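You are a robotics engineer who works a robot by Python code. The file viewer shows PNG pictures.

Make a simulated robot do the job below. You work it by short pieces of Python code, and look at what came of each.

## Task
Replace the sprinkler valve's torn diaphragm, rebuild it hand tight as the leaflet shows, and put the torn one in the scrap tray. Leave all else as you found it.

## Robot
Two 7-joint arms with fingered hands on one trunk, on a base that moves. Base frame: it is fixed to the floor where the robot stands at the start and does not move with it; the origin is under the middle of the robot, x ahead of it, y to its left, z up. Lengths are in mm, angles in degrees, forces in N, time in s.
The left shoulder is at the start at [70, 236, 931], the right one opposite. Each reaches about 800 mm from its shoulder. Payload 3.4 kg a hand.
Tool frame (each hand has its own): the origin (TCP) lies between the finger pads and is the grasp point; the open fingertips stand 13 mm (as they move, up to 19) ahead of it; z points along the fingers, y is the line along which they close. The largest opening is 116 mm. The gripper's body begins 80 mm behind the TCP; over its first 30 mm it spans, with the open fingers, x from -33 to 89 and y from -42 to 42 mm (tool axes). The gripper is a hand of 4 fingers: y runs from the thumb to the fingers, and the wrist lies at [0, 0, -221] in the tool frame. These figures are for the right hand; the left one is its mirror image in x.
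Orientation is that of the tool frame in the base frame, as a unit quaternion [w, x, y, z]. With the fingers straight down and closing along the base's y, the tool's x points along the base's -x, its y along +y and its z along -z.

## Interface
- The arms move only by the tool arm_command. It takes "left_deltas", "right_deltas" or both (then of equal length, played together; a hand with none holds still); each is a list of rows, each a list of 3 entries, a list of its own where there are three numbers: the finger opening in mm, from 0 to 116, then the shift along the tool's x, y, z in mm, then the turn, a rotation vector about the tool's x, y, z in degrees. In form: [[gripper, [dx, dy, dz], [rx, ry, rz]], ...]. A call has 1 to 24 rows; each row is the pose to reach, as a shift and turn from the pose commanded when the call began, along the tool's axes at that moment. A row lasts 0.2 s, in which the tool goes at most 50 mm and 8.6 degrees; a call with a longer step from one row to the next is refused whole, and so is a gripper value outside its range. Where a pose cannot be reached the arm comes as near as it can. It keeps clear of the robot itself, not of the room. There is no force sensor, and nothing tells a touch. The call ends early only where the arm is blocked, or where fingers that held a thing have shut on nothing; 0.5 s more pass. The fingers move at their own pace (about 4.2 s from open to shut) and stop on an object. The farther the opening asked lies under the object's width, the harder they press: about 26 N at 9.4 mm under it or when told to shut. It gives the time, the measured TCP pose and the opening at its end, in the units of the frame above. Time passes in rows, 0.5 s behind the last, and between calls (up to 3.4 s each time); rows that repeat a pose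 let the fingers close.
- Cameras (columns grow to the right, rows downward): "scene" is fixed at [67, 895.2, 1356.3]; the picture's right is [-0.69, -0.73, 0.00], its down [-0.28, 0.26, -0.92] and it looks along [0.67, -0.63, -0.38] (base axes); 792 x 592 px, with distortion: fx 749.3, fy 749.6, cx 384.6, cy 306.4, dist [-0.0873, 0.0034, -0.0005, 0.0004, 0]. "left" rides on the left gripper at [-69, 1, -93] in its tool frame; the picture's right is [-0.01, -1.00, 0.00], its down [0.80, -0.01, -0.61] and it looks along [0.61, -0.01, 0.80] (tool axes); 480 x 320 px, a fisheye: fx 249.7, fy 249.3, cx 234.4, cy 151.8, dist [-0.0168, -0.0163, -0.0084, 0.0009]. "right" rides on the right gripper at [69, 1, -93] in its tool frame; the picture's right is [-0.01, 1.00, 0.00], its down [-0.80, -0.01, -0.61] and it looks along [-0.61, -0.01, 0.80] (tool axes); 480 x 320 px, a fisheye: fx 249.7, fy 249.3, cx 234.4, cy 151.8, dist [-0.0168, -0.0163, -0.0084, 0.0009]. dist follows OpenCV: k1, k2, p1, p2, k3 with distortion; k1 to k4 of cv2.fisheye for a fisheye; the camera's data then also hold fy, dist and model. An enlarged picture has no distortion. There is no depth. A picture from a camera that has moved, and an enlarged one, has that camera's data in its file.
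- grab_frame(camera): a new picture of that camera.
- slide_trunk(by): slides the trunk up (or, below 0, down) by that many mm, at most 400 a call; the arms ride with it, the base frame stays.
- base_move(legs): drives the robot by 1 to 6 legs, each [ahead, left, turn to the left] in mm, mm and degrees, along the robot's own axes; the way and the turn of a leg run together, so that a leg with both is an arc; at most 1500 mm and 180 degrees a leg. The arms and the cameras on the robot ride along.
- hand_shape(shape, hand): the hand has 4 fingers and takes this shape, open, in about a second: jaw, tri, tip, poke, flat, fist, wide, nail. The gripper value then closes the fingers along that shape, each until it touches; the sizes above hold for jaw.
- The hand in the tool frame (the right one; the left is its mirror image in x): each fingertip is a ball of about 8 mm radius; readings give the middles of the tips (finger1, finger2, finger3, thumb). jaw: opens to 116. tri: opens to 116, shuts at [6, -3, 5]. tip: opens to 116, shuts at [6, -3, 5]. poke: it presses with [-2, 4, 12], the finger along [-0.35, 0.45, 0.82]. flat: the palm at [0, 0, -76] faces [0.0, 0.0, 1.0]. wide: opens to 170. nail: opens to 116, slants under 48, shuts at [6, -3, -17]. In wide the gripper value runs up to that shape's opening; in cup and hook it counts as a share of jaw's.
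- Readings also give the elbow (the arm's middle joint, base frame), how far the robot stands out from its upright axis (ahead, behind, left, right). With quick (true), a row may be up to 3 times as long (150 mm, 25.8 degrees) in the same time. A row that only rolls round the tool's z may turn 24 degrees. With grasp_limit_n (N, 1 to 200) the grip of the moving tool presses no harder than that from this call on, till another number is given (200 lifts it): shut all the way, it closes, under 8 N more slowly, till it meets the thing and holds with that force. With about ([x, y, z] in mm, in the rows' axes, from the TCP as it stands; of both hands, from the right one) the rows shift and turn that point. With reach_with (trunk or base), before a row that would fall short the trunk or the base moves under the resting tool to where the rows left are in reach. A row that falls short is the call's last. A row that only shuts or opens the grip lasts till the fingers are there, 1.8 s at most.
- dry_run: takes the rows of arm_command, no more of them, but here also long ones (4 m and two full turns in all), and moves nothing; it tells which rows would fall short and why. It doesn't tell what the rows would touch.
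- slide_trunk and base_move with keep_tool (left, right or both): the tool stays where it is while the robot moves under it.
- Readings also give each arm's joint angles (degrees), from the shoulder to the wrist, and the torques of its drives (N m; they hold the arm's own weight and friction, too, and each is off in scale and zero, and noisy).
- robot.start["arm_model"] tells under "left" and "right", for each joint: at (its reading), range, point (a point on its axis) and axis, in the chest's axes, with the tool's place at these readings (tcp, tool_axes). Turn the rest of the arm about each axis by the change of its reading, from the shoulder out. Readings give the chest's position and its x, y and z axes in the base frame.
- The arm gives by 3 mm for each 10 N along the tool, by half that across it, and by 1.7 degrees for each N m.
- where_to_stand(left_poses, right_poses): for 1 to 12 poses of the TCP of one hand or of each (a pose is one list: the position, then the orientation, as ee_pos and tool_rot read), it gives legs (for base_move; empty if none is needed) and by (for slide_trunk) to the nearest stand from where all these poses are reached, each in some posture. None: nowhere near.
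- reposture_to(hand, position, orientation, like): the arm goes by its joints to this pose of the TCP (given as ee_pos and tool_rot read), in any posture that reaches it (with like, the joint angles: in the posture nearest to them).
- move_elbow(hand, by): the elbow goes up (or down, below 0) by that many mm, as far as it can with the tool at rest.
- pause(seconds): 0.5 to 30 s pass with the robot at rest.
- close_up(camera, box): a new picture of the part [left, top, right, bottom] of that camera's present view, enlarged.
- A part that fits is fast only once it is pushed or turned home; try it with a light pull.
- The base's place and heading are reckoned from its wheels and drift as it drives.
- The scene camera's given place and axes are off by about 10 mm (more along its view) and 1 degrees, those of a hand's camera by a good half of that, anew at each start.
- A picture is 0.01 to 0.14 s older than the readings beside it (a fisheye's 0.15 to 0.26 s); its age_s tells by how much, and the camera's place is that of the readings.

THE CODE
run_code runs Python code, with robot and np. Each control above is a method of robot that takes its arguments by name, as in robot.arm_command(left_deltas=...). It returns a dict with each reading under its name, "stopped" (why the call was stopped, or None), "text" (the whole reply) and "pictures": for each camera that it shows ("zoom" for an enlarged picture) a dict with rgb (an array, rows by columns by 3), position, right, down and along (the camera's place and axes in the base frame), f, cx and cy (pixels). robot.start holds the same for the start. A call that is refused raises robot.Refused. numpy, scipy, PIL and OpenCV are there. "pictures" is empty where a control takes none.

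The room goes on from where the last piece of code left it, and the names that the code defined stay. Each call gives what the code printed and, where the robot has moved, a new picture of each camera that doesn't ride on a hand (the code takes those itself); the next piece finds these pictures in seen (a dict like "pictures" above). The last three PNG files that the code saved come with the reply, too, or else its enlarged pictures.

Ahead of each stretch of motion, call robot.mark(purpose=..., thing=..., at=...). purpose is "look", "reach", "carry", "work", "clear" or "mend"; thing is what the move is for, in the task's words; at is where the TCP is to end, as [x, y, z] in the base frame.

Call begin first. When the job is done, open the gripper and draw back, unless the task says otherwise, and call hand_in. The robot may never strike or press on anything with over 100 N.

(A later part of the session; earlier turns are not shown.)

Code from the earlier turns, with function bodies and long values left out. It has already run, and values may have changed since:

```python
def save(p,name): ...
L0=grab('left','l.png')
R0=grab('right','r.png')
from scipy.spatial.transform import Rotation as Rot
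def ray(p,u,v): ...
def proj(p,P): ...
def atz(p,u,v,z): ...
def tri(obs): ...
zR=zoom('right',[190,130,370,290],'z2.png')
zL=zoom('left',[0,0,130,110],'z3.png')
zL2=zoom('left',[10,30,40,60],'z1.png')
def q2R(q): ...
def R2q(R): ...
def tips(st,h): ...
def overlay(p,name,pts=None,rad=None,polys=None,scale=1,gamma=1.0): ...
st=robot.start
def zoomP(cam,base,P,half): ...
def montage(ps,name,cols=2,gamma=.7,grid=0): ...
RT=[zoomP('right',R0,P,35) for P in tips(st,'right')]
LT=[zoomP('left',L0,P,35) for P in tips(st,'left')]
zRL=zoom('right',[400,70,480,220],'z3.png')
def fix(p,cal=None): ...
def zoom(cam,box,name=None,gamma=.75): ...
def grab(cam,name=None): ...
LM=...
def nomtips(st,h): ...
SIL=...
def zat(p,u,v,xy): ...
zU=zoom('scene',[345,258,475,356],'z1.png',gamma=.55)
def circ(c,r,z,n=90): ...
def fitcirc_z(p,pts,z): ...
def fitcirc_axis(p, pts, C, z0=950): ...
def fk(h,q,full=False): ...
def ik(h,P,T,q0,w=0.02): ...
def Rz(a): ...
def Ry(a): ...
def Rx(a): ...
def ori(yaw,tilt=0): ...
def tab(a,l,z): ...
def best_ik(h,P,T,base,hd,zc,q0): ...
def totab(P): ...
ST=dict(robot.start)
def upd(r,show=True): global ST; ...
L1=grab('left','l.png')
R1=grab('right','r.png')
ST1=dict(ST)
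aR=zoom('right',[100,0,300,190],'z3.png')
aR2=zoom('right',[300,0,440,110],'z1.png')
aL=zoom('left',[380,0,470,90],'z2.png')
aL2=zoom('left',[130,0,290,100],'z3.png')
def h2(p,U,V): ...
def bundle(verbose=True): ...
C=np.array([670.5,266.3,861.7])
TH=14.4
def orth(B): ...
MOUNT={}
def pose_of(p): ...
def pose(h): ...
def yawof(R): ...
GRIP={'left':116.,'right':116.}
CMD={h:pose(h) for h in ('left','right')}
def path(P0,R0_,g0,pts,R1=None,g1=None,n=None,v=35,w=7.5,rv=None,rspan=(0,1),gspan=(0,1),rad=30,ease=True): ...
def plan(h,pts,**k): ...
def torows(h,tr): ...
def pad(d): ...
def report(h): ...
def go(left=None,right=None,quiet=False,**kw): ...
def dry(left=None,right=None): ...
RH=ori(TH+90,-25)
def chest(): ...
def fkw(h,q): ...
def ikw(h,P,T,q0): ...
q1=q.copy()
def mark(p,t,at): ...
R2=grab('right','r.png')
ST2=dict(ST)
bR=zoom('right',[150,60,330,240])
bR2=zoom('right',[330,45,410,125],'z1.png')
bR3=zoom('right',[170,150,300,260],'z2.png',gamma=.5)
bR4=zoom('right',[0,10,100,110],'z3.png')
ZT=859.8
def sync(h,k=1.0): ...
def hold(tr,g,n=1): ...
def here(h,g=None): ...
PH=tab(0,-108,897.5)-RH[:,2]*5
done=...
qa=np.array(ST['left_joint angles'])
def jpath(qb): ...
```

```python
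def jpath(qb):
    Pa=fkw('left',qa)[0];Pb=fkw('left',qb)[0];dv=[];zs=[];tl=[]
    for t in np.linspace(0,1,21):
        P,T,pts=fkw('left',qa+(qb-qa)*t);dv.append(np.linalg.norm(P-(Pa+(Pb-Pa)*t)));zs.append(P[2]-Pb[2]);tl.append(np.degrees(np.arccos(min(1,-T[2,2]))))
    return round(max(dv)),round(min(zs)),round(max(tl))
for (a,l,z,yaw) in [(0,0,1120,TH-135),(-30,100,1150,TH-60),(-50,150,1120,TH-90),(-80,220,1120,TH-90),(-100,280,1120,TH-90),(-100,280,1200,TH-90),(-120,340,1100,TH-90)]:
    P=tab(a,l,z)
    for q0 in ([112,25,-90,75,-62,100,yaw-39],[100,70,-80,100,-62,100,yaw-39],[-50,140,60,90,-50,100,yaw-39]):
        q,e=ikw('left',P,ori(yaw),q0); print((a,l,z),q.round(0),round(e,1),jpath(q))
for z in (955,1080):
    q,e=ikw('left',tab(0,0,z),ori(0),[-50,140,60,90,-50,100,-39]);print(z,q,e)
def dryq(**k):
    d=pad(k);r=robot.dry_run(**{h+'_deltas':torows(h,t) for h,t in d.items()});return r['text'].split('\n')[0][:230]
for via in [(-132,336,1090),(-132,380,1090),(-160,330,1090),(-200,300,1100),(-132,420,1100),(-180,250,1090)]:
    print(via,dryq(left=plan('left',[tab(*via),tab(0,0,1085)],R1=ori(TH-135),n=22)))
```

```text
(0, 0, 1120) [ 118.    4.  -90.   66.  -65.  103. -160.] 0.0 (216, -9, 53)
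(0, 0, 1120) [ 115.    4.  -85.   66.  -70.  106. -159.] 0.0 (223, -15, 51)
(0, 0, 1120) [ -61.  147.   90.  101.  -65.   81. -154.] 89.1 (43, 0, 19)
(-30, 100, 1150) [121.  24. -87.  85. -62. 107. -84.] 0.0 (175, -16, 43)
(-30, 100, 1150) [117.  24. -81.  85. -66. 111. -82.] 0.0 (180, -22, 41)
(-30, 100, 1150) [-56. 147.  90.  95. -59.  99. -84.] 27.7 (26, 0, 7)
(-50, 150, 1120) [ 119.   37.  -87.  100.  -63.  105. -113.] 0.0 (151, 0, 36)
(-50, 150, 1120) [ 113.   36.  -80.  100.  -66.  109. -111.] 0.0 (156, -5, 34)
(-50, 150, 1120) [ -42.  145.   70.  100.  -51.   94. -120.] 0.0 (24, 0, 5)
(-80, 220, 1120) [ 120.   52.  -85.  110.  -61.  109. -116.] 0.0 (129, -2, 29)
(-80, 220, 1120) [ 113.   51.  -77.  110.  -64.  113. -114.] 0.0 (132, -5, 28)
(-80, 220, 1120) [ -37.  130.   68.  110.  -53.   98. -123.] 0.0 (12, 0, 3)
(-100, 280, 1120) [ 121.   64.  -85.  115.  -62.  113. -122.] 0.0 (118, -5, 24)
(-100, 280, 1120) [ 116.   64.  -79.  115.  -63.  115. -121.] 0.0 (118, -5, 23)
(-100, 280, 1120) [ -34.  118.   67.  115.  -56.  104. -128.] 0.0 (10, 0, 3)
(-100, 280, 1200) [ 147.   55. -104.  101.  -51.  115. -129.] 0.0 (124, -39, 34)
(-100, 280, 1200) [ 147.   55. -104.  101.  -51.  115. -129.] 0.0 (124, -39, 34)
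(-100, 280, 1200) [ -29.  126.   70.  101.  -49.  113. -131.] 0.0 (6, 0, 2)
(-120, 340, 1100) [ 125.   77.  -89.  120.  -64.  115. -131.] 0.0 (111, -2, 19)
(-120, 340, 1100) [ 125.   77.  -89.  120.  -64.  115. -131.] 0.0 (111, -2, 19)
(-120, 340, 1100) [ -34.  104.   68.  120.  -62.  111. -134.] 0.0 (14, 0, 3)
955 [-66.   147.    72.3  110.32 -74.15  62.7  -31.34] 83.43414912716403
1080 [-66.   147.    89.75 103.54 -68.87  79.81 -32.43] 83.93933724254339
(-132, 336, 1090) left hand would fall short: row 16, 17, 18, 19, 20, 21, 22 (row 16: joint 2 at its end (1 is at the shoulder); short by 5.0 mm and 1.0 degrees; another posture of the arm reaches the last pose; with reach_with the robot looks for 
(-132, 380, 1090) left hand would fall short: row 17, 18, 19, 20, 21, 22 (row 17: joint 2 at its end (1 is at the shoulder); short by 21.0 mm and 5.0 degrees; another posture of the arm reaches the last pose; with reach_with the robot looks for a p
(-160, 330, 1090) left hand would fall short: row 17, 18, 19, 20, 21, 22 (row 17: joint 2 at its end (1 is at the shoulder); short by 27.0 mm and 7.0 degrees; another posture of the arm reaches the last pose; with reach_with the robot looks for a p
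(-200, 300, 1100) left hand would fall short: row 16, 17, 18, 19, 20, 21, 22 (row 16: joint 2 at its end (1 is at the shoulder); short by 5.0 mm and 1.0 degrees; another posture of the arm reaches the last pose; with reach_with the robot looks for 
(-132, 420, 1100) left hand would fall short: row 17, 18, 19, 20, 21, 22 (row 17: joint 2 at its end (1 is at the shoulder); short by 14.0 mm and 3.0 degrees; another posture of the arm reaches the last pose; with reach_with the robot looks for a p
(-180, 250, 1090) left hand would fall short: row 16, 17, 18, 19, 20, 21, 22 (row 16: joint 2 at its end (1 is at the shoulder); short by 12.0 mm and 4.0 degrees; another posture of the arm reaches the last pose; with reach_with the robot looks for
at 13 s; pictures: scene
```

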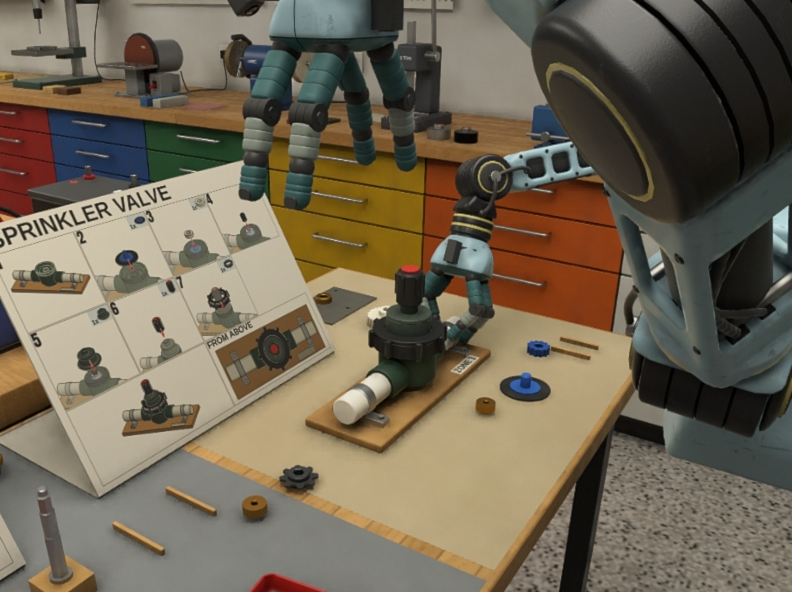

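```python
done=False
for (a,l,z,yaw,like) in [(0,0,1085,TH-135,False),(-20,60,1085,TH-90,False),(-50,150,1085,TH-90,True),(-80,220,1085,TH-70,True),(-90,280,1075,TH-45,True),(-90,340,1060,TH-20,True)]:
    P=tab(a,l,z);q,e=ikw('left',P,ori(yaw),[112,40,-90,95,-66,98,yaw-39])
    if not like: continue
    try:
        r=upd(robot.reposture_to(hand='left',position=[float(x) for x in P],orientation=R2q(ori(yaw)),like=[float(x) for x in q]))
        CMD['left']=(P,ori(yaw));done=True;print('ok',a,l,z,yaw,q,jpath(q));break
    except robot.Refused as ex: print(a,l,z,yaw,q,jpath(q),ex)
if done:
    report('left');report('right')
    L3=grab('left','l.png');R3=grab('right','r.png');ST3=dict(ST)
```

```text
t 16.7 stopped None
ok -50 150 1085 -75.6 [ 115.97   38.87  -88.47  104.47  -65.58  101.71 -111.65] (148, 0, 34)
 left: cam-TCP [ 586.35  397.92 1084.89] read [585.7, 398.6, 1085.4] cmd [ 585.6   398.02 1085.  ] rot err [-0.04  0.14 -0.06] yaw -75.7 w 115.9
   q [113.4, 38.4, -85.0, 104.5, -66.8, 103.8, -110.5] tq [10.67, -0.12, 6.54, -1.44, 0.07, 0.01, 0.03] elbow [394.1, 619.9, 1226.7] chest [221.4, 180.9, 1129.9]
   tips [[-18.6, 66.0, 4.6], [18.9, 66.0, 4.3], [18.9, -65.8, 4.4], [-19.0, -66.1, 4.4]]
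 right: cam-TCP [700.06 158.81 904.8 ] read [699.0, 159.7, 903.8] cmd [698.71 158.52 902.03] rot err [0.52 0.26 0.23] yaw -255.4 w 28.2
   q [99.0, 56.2, -105.2, 107.1, -69.4, 62.2, 44.2] tq [7.06, 0.78, 5.5, -0.54, 0.07, 0.44, -0.02] elbow [568.2, -192.5, 1149.2] chest [221.4, 180.9, 1129.9]
   tips [[19.3, 20.9, 4.4], [-19.3, 18.2, 3.3], [-19.4, -17.1, 2.9], [18.9, -21.0, 3.6]]
at 17 s; pictures: scene, l.png, r.png
```

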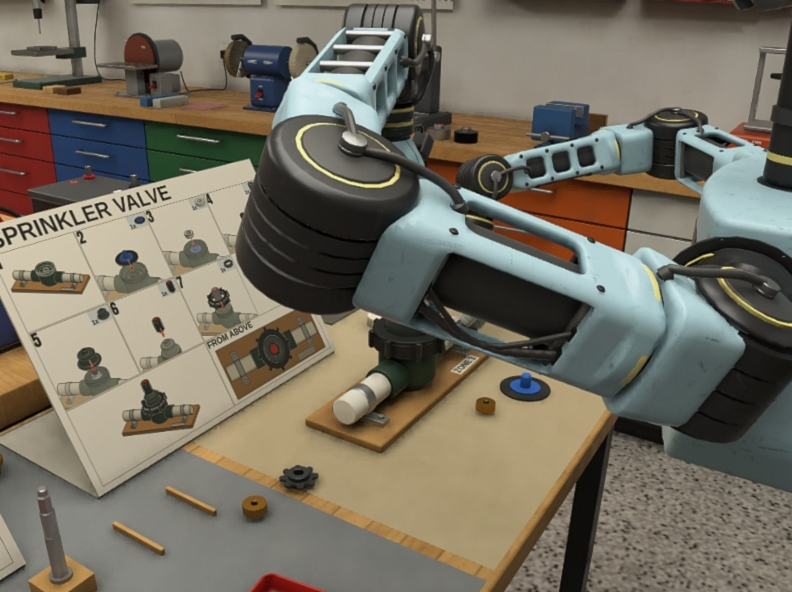

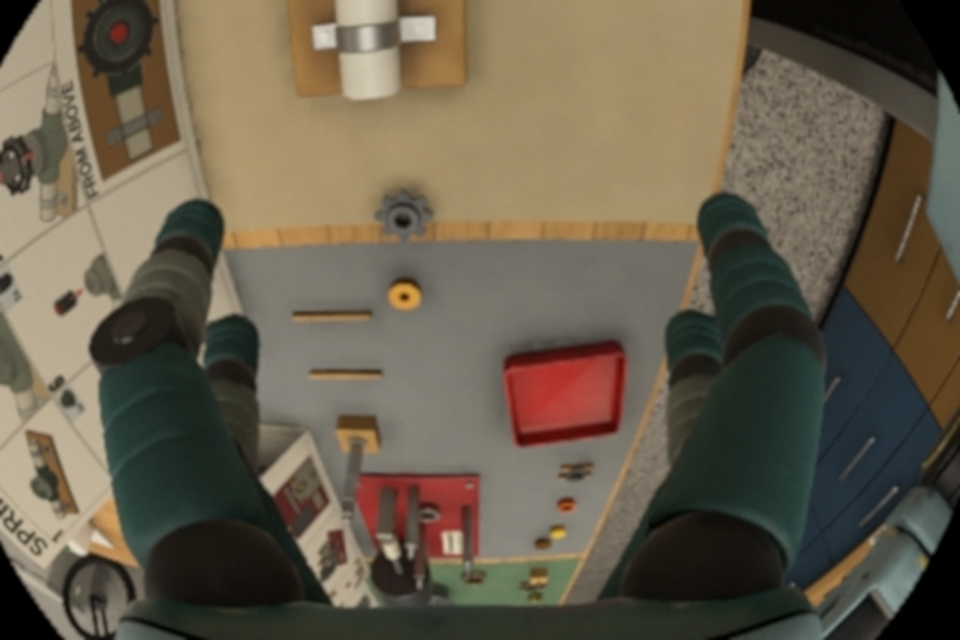

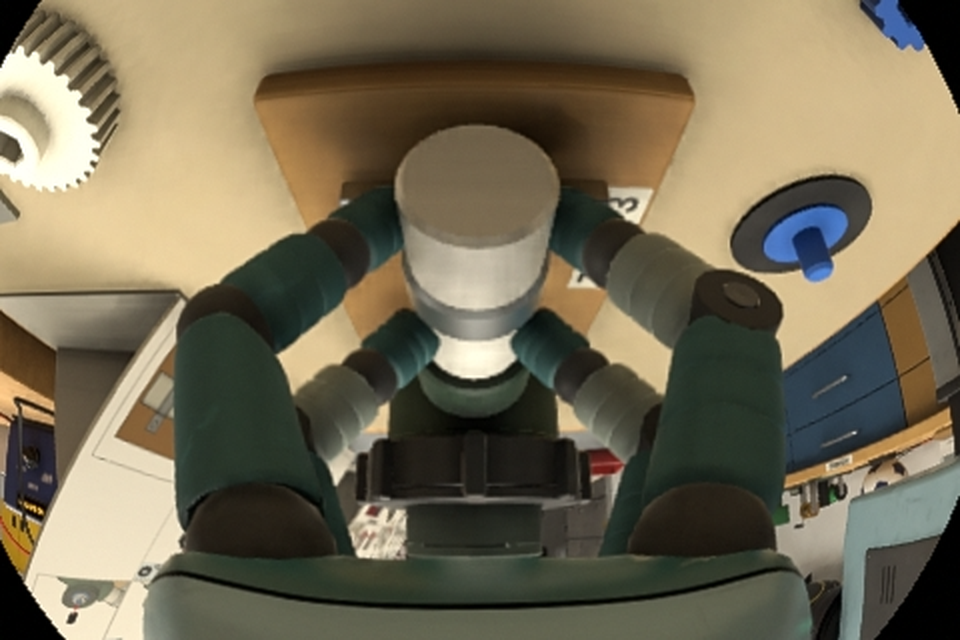

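```python
def rebase(p,s):
    h=p['cam']
    if h=='scene' or p.get('rebased'): return p
    Pc,Rc=pose_of(p);Rq=q2R(s[h+'_tool_rot'])
    R=Rot.from_rotvec(.5*Rot.from_matrix(Rc@Rq.T).as_rotvec()).as_matrix()@Rq
    P=.85*np.array(s[h+'_ee_pos'])+.15*Pc
    p['position']=P+R@MOUNT[h][0];p['right'],p['down'],p['along']=(R@MOUNT[h][1]).T;p['rebased']=True
    return p
for ps,s in (([R0,zR,zRL,L0,zL,zL2]+RT+LT,st),([L1,R1,aR,aR2,aL,aL2],ST1),([R2,bR,bR2,bR3,bR4],ST2),([L3,R3],ST3)):
    for p in ps: rebase(p,s)
def zoom(cam,box,name=None,gamma=.75):
    p=robot.close_up(camera=cam,box=[int(b) for b in box])['pictures']['zoom']; p['cam']=cam; rebase(p,ST)
    if name: overlay(p,name,gamma=gamma,scale=1 if cam=='scene' else 2)
    return p
def grab(cam,name=None):
    p=robot.grab_frame(camera=cam)['pictures'][cam]; p['cam']=cam; rebase(p,ST)
    if name: overlay(p,name,scale=1 if cam=='scene' else 2,gamma=.8)
    return p
def sync(h,k=1.0):
    P,R=pose(h)
    Pc,Rc=CMD[h]; CMD[h]=(Pc+k*(P-Pc),Rot.from_rotvec(k*Rot.from_matrix(R@Rc.T).as_rotvec()).as_matrix()@Rc)
# fingertip silhouettes: tie them to the picture's own pose
NT=np.array([[19,66,4.7],[-19,66,4.7],[-19,-66,4.7],[19,-66,4.7]],float)
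SIL=[(p,(lambda P,R:P+R@(NT[i%4]*([1,1,1] if i<4 else [-1,1,1])))(*pose_of(p)),pts) for i,(p,X,pts) in enumerate(SIL)]
cL=zoom('left',[140,0,250,60],'z1.png')
cL2=zoom('left',[160,85,250,175],'z2.png')
cR=zoom('right',[360,75,445,150],'z3.png')
```

```text
at 17 s; pictures: z1.png, z2.png, z3.png
```

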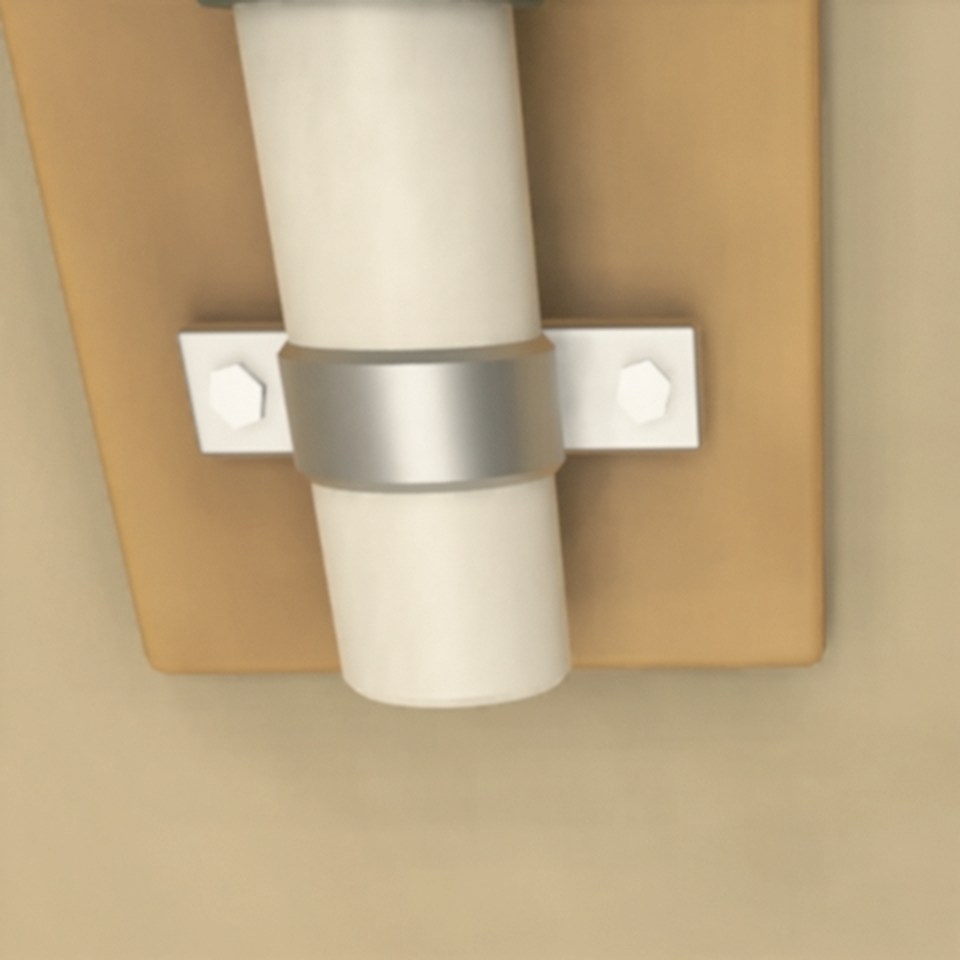

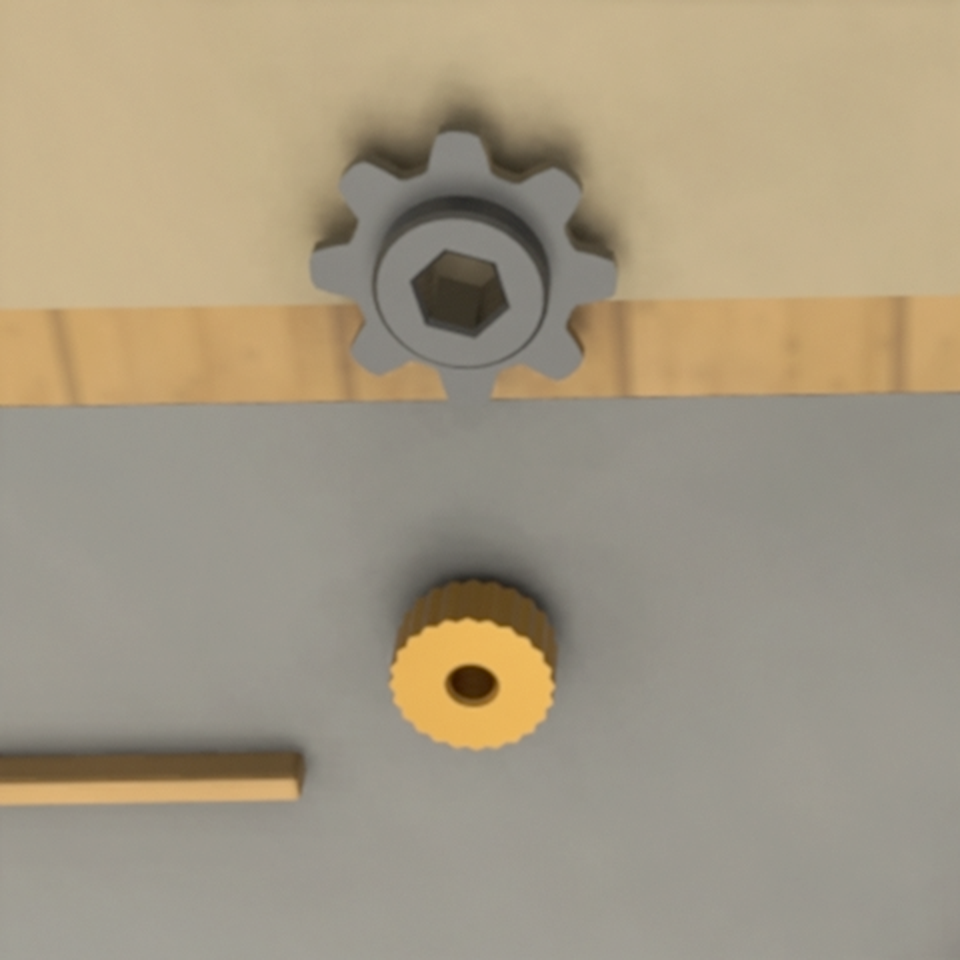

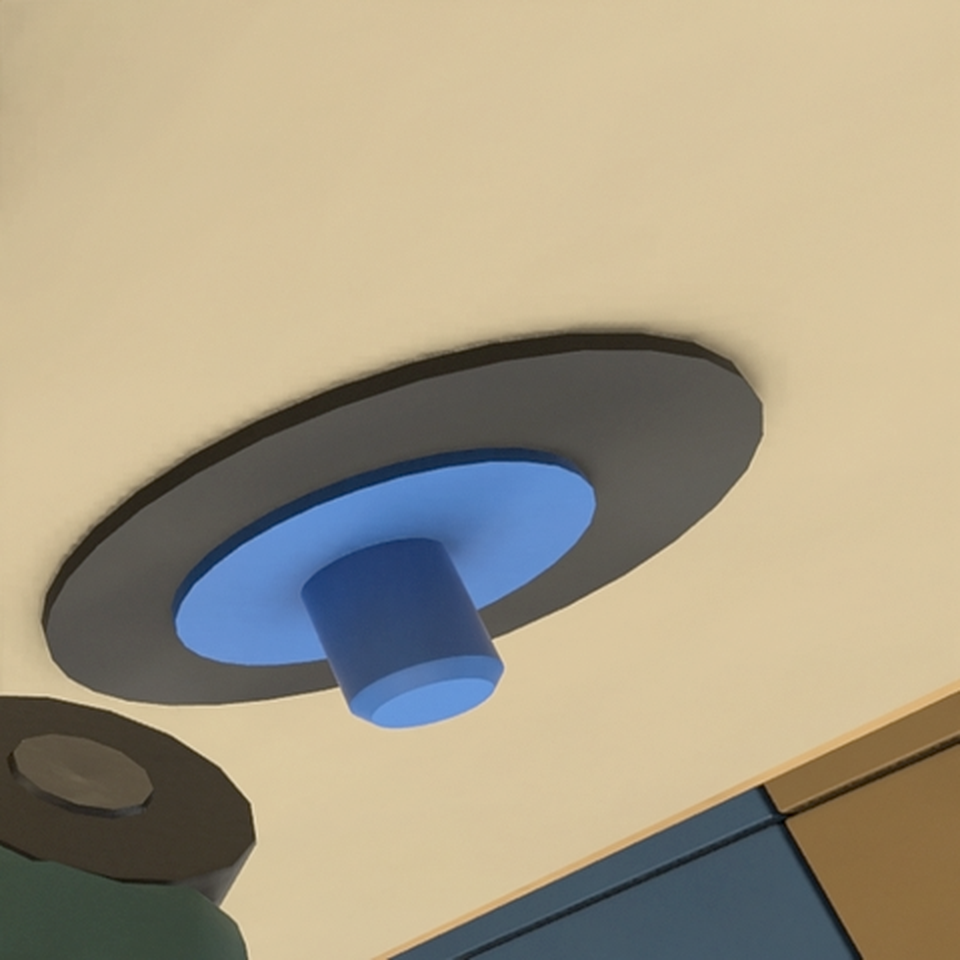

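```python
LM['pin']+=[h2(cR,433,702)]
LM['bolt2']+=[h2(cL,643,391)]
LM['bolt3']=[h2(cL,235,396),h2(aL,237,510),h2(aR,786,553)]
LM['ggear']=[LM['ggear'][0],LM['ggear'][2],h2(cL2,461,293)]
LM['knob']=[LM['knob'][0],LM['knob'][2],h2(cL2,472,685)]
PT,_=bundle()
C[:2]=PT['red'][:2]
print('ring top',fitcirc_axis(zU,[(175,410),(220,362),(560,370),(598,420),(388,503),(260,483),(520,486)],C,950))
print('ring hole',fitcirc_axis(zU,[(244,410),(530,417),(388,473),(300,459),(480,460)],C,950))
Y0=TH-135
trL=plan('left',[tab(0,0,1072),tab(0,0,975)],R1=ori(Y0),g1=104,n=12,rspan=(0,.62),rad=25)
print(dryq(left=trL))
print(np.array([totab(t[0]) for t in trL]))
```

```text
pin [564.12 149.19 882.81] [0.11 0.51 0.58 0.1  0.15]
bgear [618.17  43.65 870.85] [0.06 0.32 0.07 1.11]
bolt [671.35 151.58 882.56] [0.02 0.79 0.26 0.16]
bush [971.15 161.7  873.17] [0.19 0.37 0.34]
pcorner [924.64  82.85 863.29] [0.16 0.42 0.21]
phole [922.7  149.4  864.07] [0.11 0.66 0.89 0.15]
phole2 [995.29 114.83 864.08] [0.27 0.77]
T_mat1 [375.57 448.58 859.5 ] [0.05 0.27 0.33 0.18 0.26]
T_mat2 [371.26 464.38 859.45] [0.19 0.3  0.29 0.31 0.14]
ggear [602.79 498.22 873.89] [0.15 1.34 0.05]
knob [590.51 563.54 874.27] [0.13 0.47 0.09]
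bolt2 [616.95 364.31 881.86] [0.05 0.27 0.73 0.06]
knob2 [563.59 232.88 873.39] [0.07 0.45 0.59]
red [ 672.04  264.54 1029.15] [0.05 0.18 0.18]
blue [563.85 148.96 864.79] [0.1  0.07 0.48 0.24 0.18]
wgear [840.59 138.42 885.09] [0.09 0.16 0.23 1.15]
pcorner2 [892.58 209.58 864.28] [0.36 1.27 0.54]
bolt3 [672.93 378.41 884.07] [0.12 0.53 0.99]
known0 [ 0.09 -0.04]
known0 [ 1.  -0.1]
known0 [0.25 0.46]
known0 [-0.66  0.19]
known [-0.49 -0.32]
known [0.08 0.01]
known [ 0.02 -0.12]
known [-0.62 -0.41]
known [-0.59  0.09]
known [0.09 0.15]
known [-0.53 -0.33]
known [ 0.05 -0.06]
known [-0.45 -0.02]
known [-0.05 -0.17]
known [0.16 0.01]
known [-0.05  0.07]
{'scene': array([ 2.06,  9.37,  1.79, -0.35,  0.6 , -0.75]), 'right': array([-2.58,  0.57, -8.9 , -0.34,  0.27, -0.23]), 'left': array([ 2.51, -1.2 , -2.25, -0.5 , -0.04,  1.04])} table 859.4772814291258 drift [ 2.52 -2.23  0.62]
sd [1.2  1.11 1.58 0.07 0.08 0.08 0.68 0.5  0.72 0.11 0.13 0.12 0.82 0.68
 0.82 0.16 0.15 0.15 0.81 1.03 1.37 0.13] red [ 672.04  264.54 1029.15] [0.69 0.69 0.56]
ring top (array([949.71,  44.93,   0.03]), 0.8)
ring hole (array([949.85,  30.58,  -0.24]), 0.31)
every row is in reach
[[ -46.61  139.07 1083.99]
 [ -39.47  117.77 1082.15]
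 [ -32.33   96.46 1080.32]
 [ -25.19   75.16 1078.48]
 [ -18.05   53.85 1076.64]
 [ -10.91   32.55 1074.81]
 [  -3.92   11.69 1070.75]
 [  -0.13    0.4  1052.76]
 [   0.      0.   1030.23]
 [   0.      0.   1007.69]
 [   0.      0.    985.14]
 [   0.      0.    975.  ]]
at 17 s; pictures: scene
```

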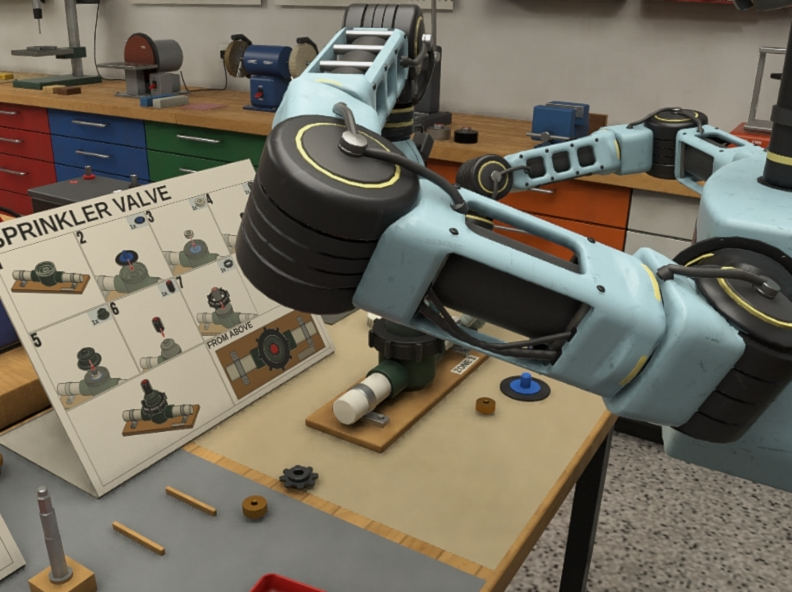

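```python
mark('reach','valve ring',tab(0,0,954))
go(left=trL)
L4=grab('left','l.png');ST4=dict(ST)
dS=zoom('scene',[330,235,490,365]);overlay(fix(dS),'z1.png',pts=tips(ST,'left'),rad=8,gamma=.6,scale=1.3)
dL=zoom('left',[130,20,340,230]);overlay(fix(dL),'z2.png',polys=[circ(C,44.9,949.7),circ(C,28.1,971.3)],scale=2,gamma=.55)
```

```text
t 19.7 stopped None
 left: cam-TCP [671.62 265.49 974.92] read [671.5, 265.6, 975.0] cmd [672.04 264.54 975.  ] rot err [-0.04 -0.2   0.35] yaw -120.2 w 104.6
   q [100.3, 8.9, -90.3, 81.7, -80.4, 92.6, -151.9] tq [11.95, 0.19, 6.53, -0.84, -0.08, -0.08, -0.03] elbow [483.9, 508.2, 1176.8] chest [221.8, 180.2, 1129.3]
   tips [[-19.8, 60.7, 5.4], [19.1, 60.1, 5.5], [18.3, -59.7, 4.7], [-19.7, -59.4, 3.7]]
at 20 s; pictures: scene, l.png, z1.png, z2.png
```

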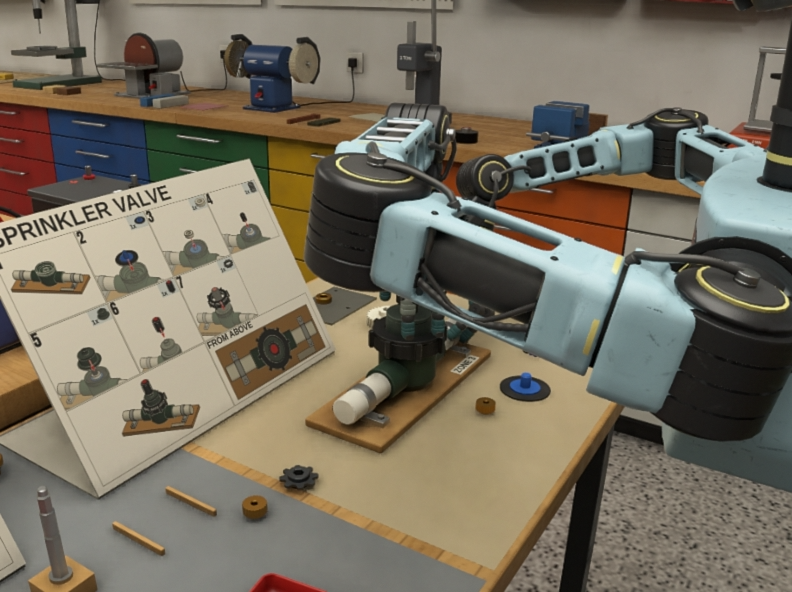

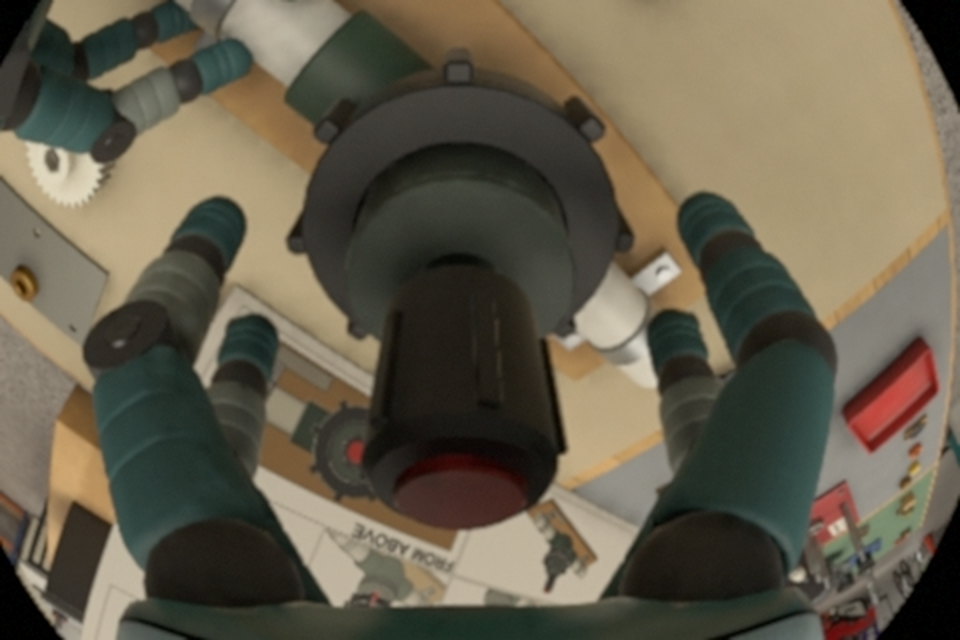

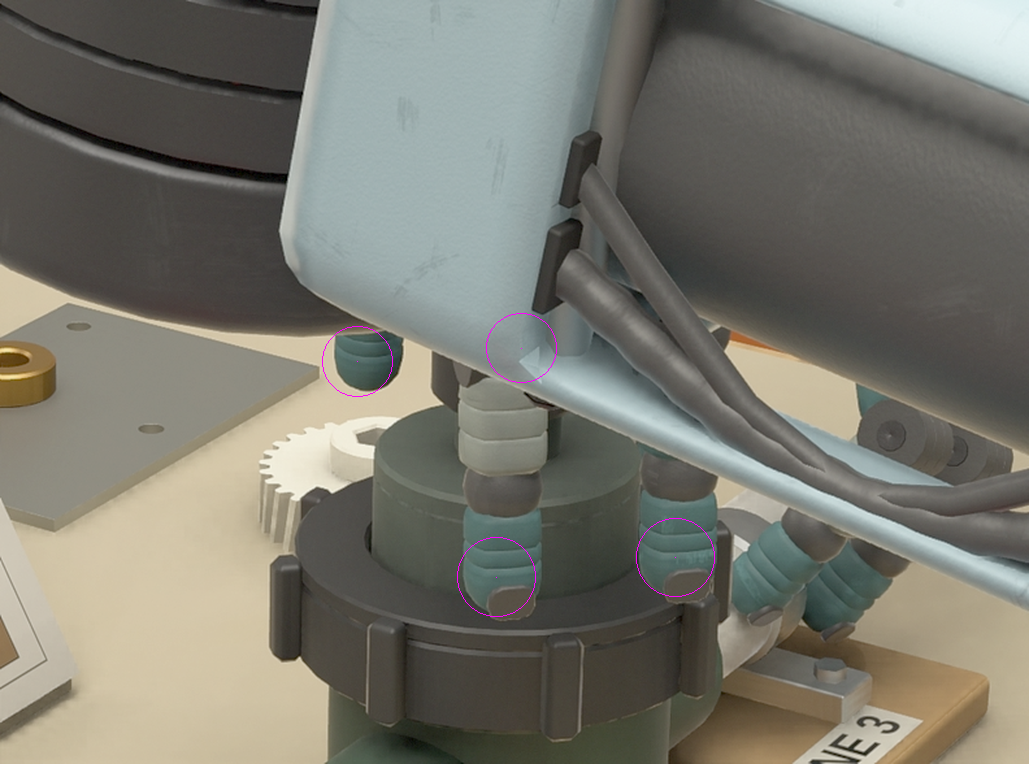

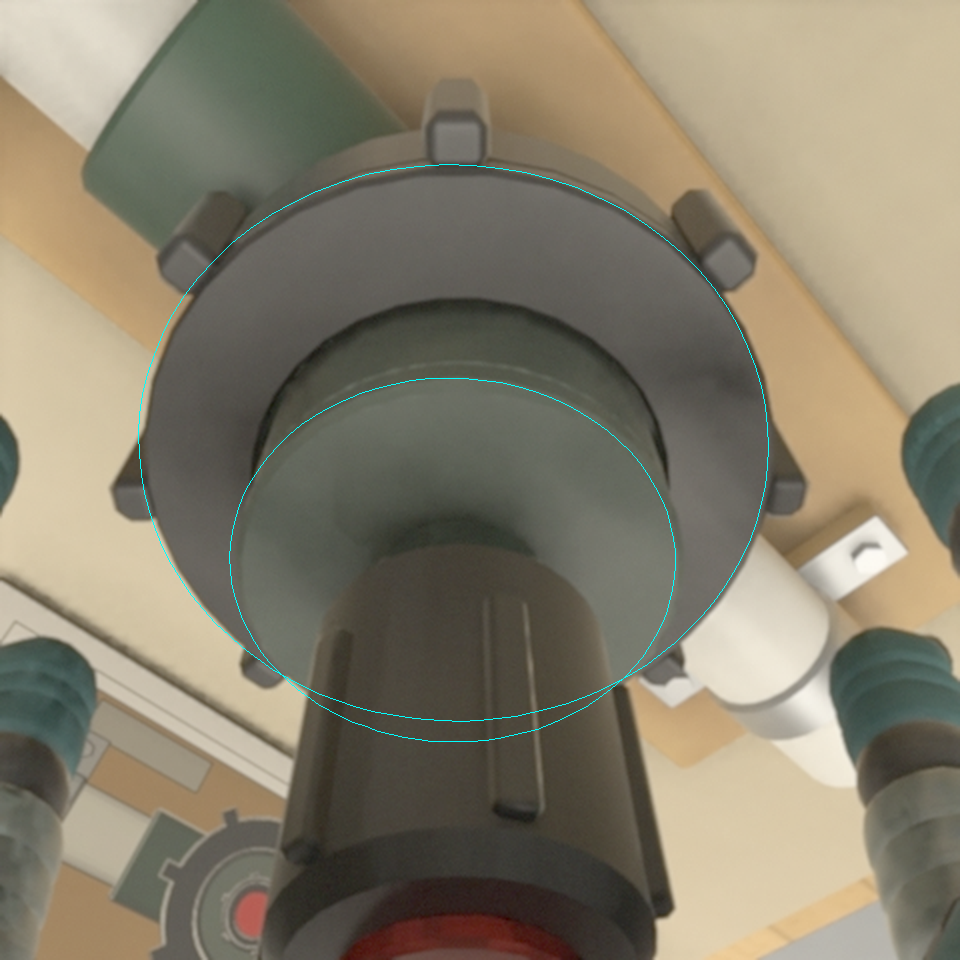

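```python
YAW=Y0+6
go(left=plan('left',[tab(0,0,954)],R1=ori(YAW),g1=92,n=5))
def side(name='z1.png',box=[160,200,320,290]): return zoom('right',box,name,gamma=.5)
eR=side()
eS=zoom('scene',[350,285,470,375],'z2.png',gamma=.55)
grab('left','l.png');report('right')
```

```text
t 21.4 stopped None
 left: cam-TCP [673.03 263.57 953.84] read [673.1, 263.4, 953.9] cmd [672.04 264.54 954.  ] rot err [ 0.1   0.17 -0.02] yaw -114.6 w 91.6
   q [98.5, 8.8, -92.0, 81.9, -81.7, 90.6, -146.1] tq [12.2, 1.03, 6.75, -0.28, 0.01, -0.02, 0.02] elbow [485.6, 506.1, 1170.5] chest [221.8, 180.2, 1129.3]
   tips [[-19.3, 53.6, 6.0], [19.6, 53.8, 4.7], [18.5, -54.3, 4.9], [-19.1, -54.0, 4.9]]
 right: cam-TCP [698.96 159.57 903.92] read [698.9, 159.4, 904.0] cmd [698.71 158.52 902.03] rot err [0.64 0.32 0.13] yaw -255.5 w 28.0
   q [99.0, 56.3, -105.2, 107.2, -69.2, 62.1, 44.2] tq [6.92, 1.08, 5.37, -1.05, -0.21, 0.51, -0.06] elbow [568.2, -192.5, 1149.2] chest [221.8, 180.2, 1129.3]
   tips [[19.3, 20.9, 4.4], [-19.2, 17.3, 3.0], [-19.2, -17.8, 2.3], [19.3, -21.4, 4.0]]
at 21 s; pictures: scene, z1.png, z2.png, l.png
```

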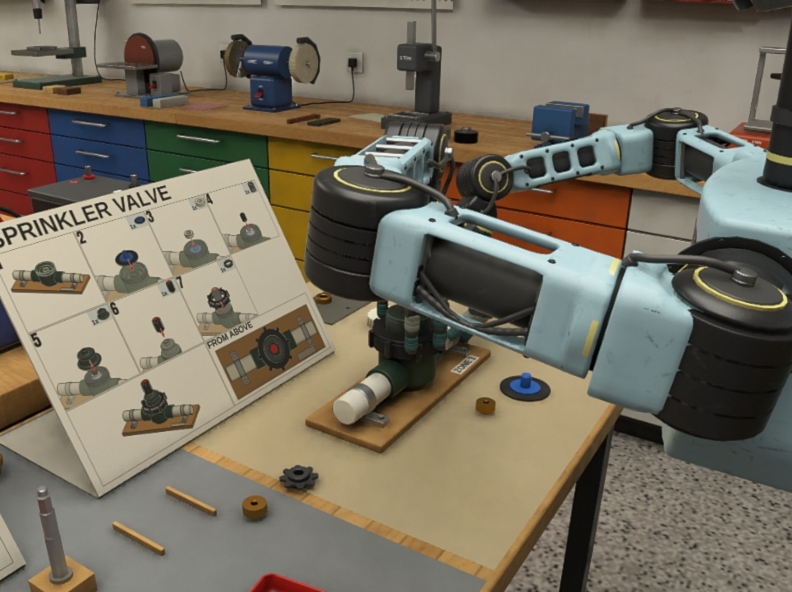

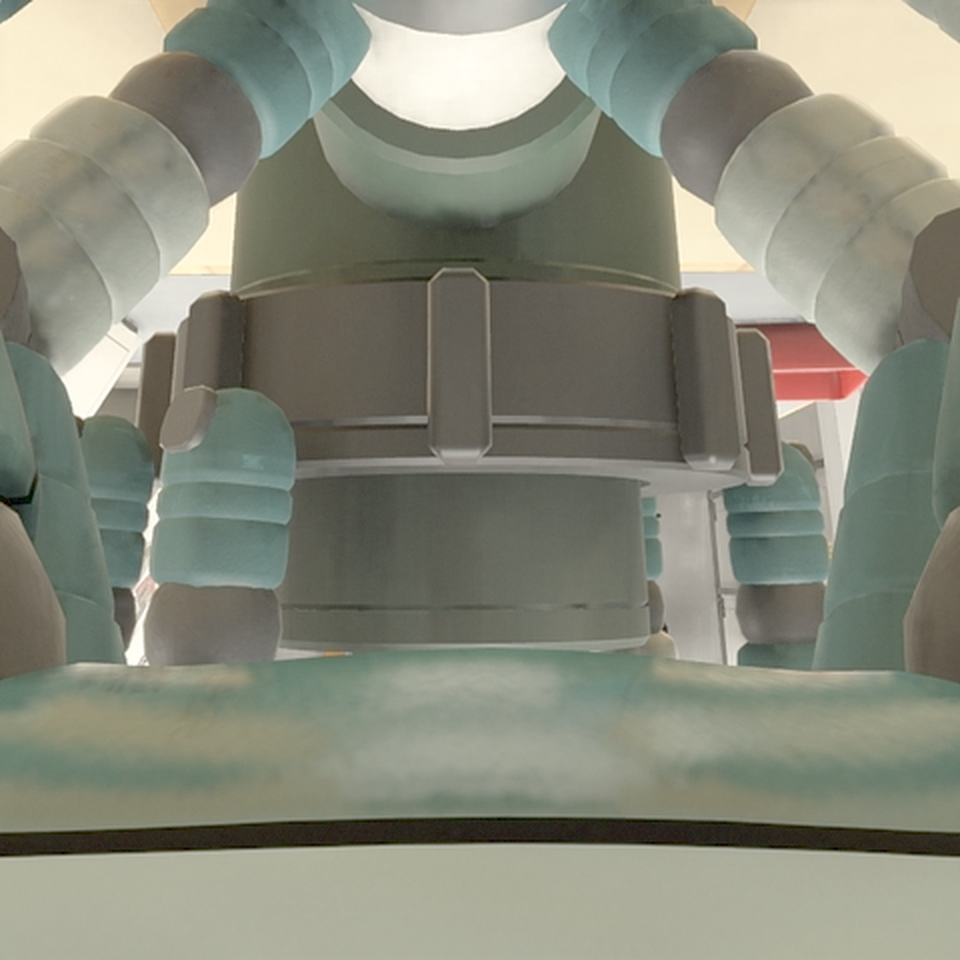

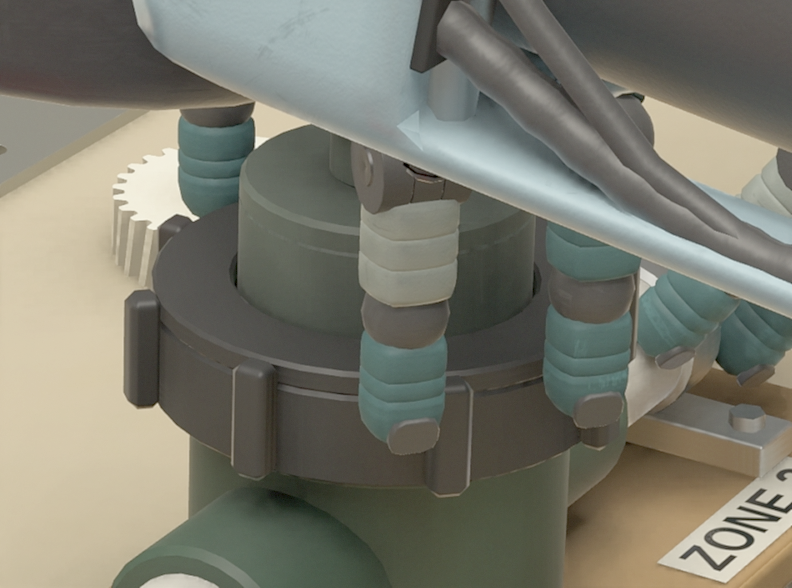

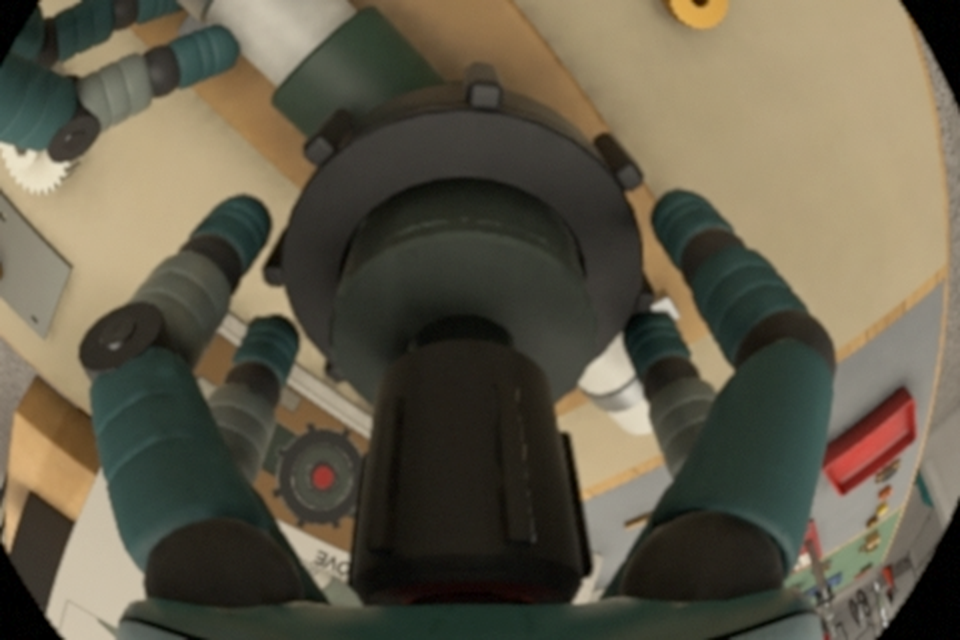

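```python
go(left=plan('left',[tab(0,0,952)],g1=86,n=2))
eR2=side()
print(zat(eR,120,194,tips(ST,'left')[0]),)
```

```text
t 22.4 stopped None
 left: cam-TCP [671.88 264.37 951.43] read [671.8, 264.4, 951.3] cmd [672.04 264.54 952.  ] rot err [ 0.08  0.12 -0.07] yaw -114.7 w 85.2
   q [98.4, 9.0, -92.1, 82.3, -81.8, 90.4, -146.0] tq [12.0, -0.01, 6.59, -0.69, 0.02, -0.03, -0.03] elbow [483.7, 509.2, 1168.1] chest [221.8, 180.2, 1129.3]
   tips [[-18.2, 51.7, 4.9], [19.0, 51.3, 3.8], [18.9, -51.1, 3.5], [-18.9, -50.9, 3.2]]
(941.0, -0.5)
at 22 s; pictures: scene, z1.png
```

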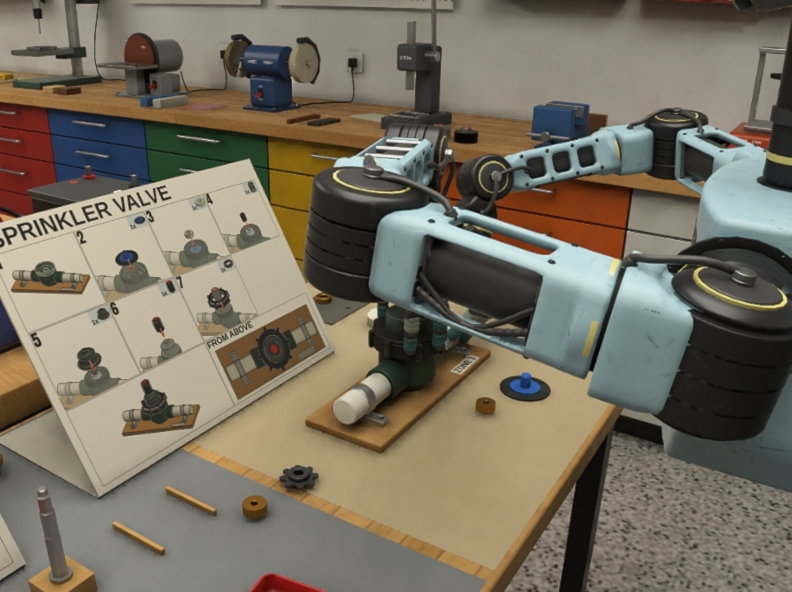

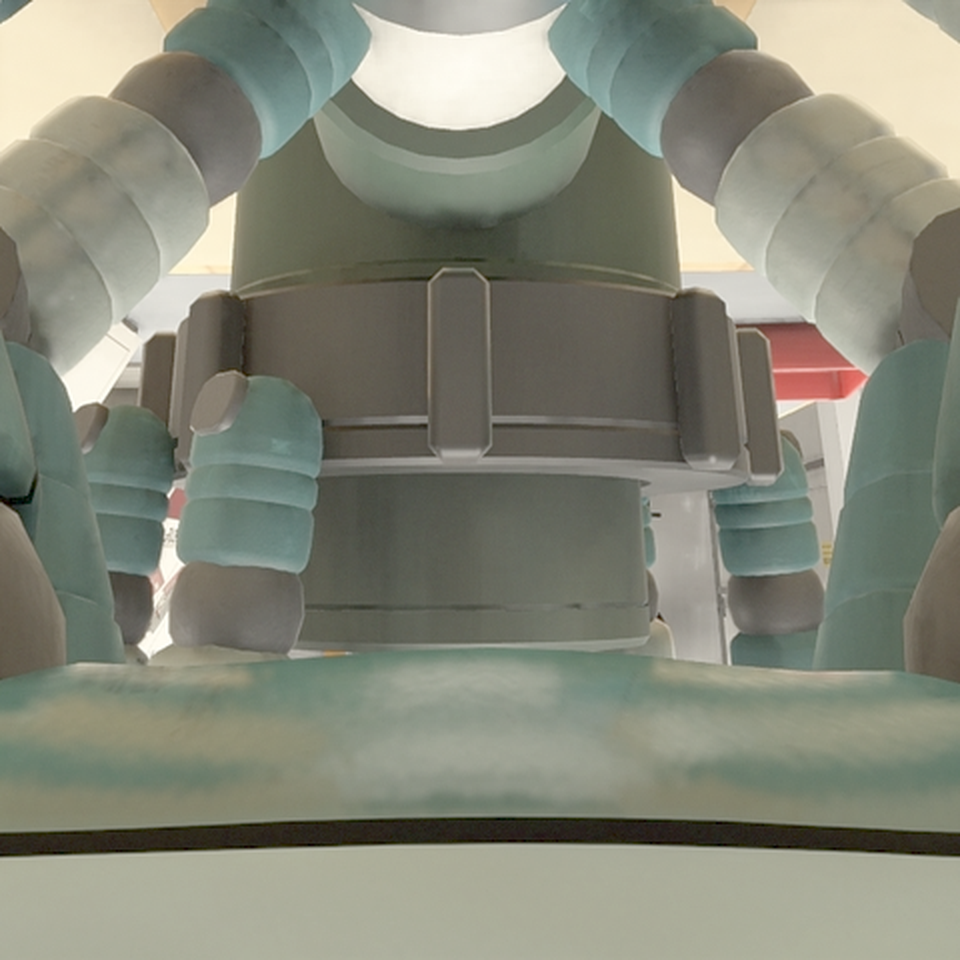

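```python
def turn(h,deg,dz=0,step=18,g=None):
    P,R=CMD[h];n=int(np.ceil(abs(deg)/step))+(1 if abs(deg)>2*step else 0)
    return path(P,R,GRIP[h],[P+[0,0,dz]],rv=-R[:,2]*deg,n=n,g1=g)
ZR=951.0
mark('work','valve ring',tab(0,0,ZR))
go(left=hold(plan('left',[tab(0,0,ZR)],n=1),72))
eR3=side('z1.png')
go(left=turn('left',30,0.25,step=7));YAW+=30
eR4=side('z2.png');grab('left','l.png');report('right')
```

```text
t 23.9 stopped None
 left: cam-TCP [672.87 263.95 951.86] read [672.9, 263.6, 952.1] cmd [672.04 264.54 951.  ] rot err [0.07 0.13 0.11] yaw -114.5 w 75.5
   q [98.3, 8.8, -92.1, 81.8, -81.9, 90.3, -146.1] tq [12.67, 0.78, 6.92, -1.03, -0.4, -0.36, -0.05] elbow [484.7, 511.0, 1168.8] chest [221.3, 180.3, 1129.3]
   tips [[-18.6, 46.1, 4.9], [19.2, 46.3, 4.9], [18.6, -48.0, 4.7], [-19.4, -46.1, 3.7]]
t 25.8 stopped None
 left: cam-TCP [672.83 263.85 952.01] read [672.9, 263.7, 952.2] cmd [672.04 264.54 951.25] rot err [-0.04  0.16 -0.01] yaw -84.6 w 76.1
   q [98.9, 8.9, -92.9, 82.1, -81.1, 89.7, -116.2] tq [11.51, 0.76, 5.61, 0.27, 0.43, 0.43, 0.06] elbow [484.6, 508.4, 1170.4] chest [221.9, 180.1, 1129.4]
   tips [[-18.6, 46.1, 4.9], [19.5, 47.9, 5.3], [18.5, -48.0, 4.7], [-19.4, -46.1, 3.7]]
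 right: cam-TCP [698.97 159.56 903.82] read [698.9, 159.4, 903.9] cmd [698.71 158.52 902.03] rot err [0.69 0.38 0.09] yaw -255.5 w 28.0
   q [99.0, 56.3, -105.2, 107.2, -69.2, 62.1, 44.2] tq [7.08, 0.81, 5.28, -1.19, -0.48, 0.52, -0.04] elbow [568.2, -192.5, 1149.2] chest [221.9, 180.1, 1129.4]
   tips [[19.3, 20.9, 4.4], [-19.2, 17.3, 3.0], [-19.2, -17.8, 2.3], [19.3, -21.4, 4.0]]
at 26 s; pictures: scene, z1.png, z2.png, l.png
```

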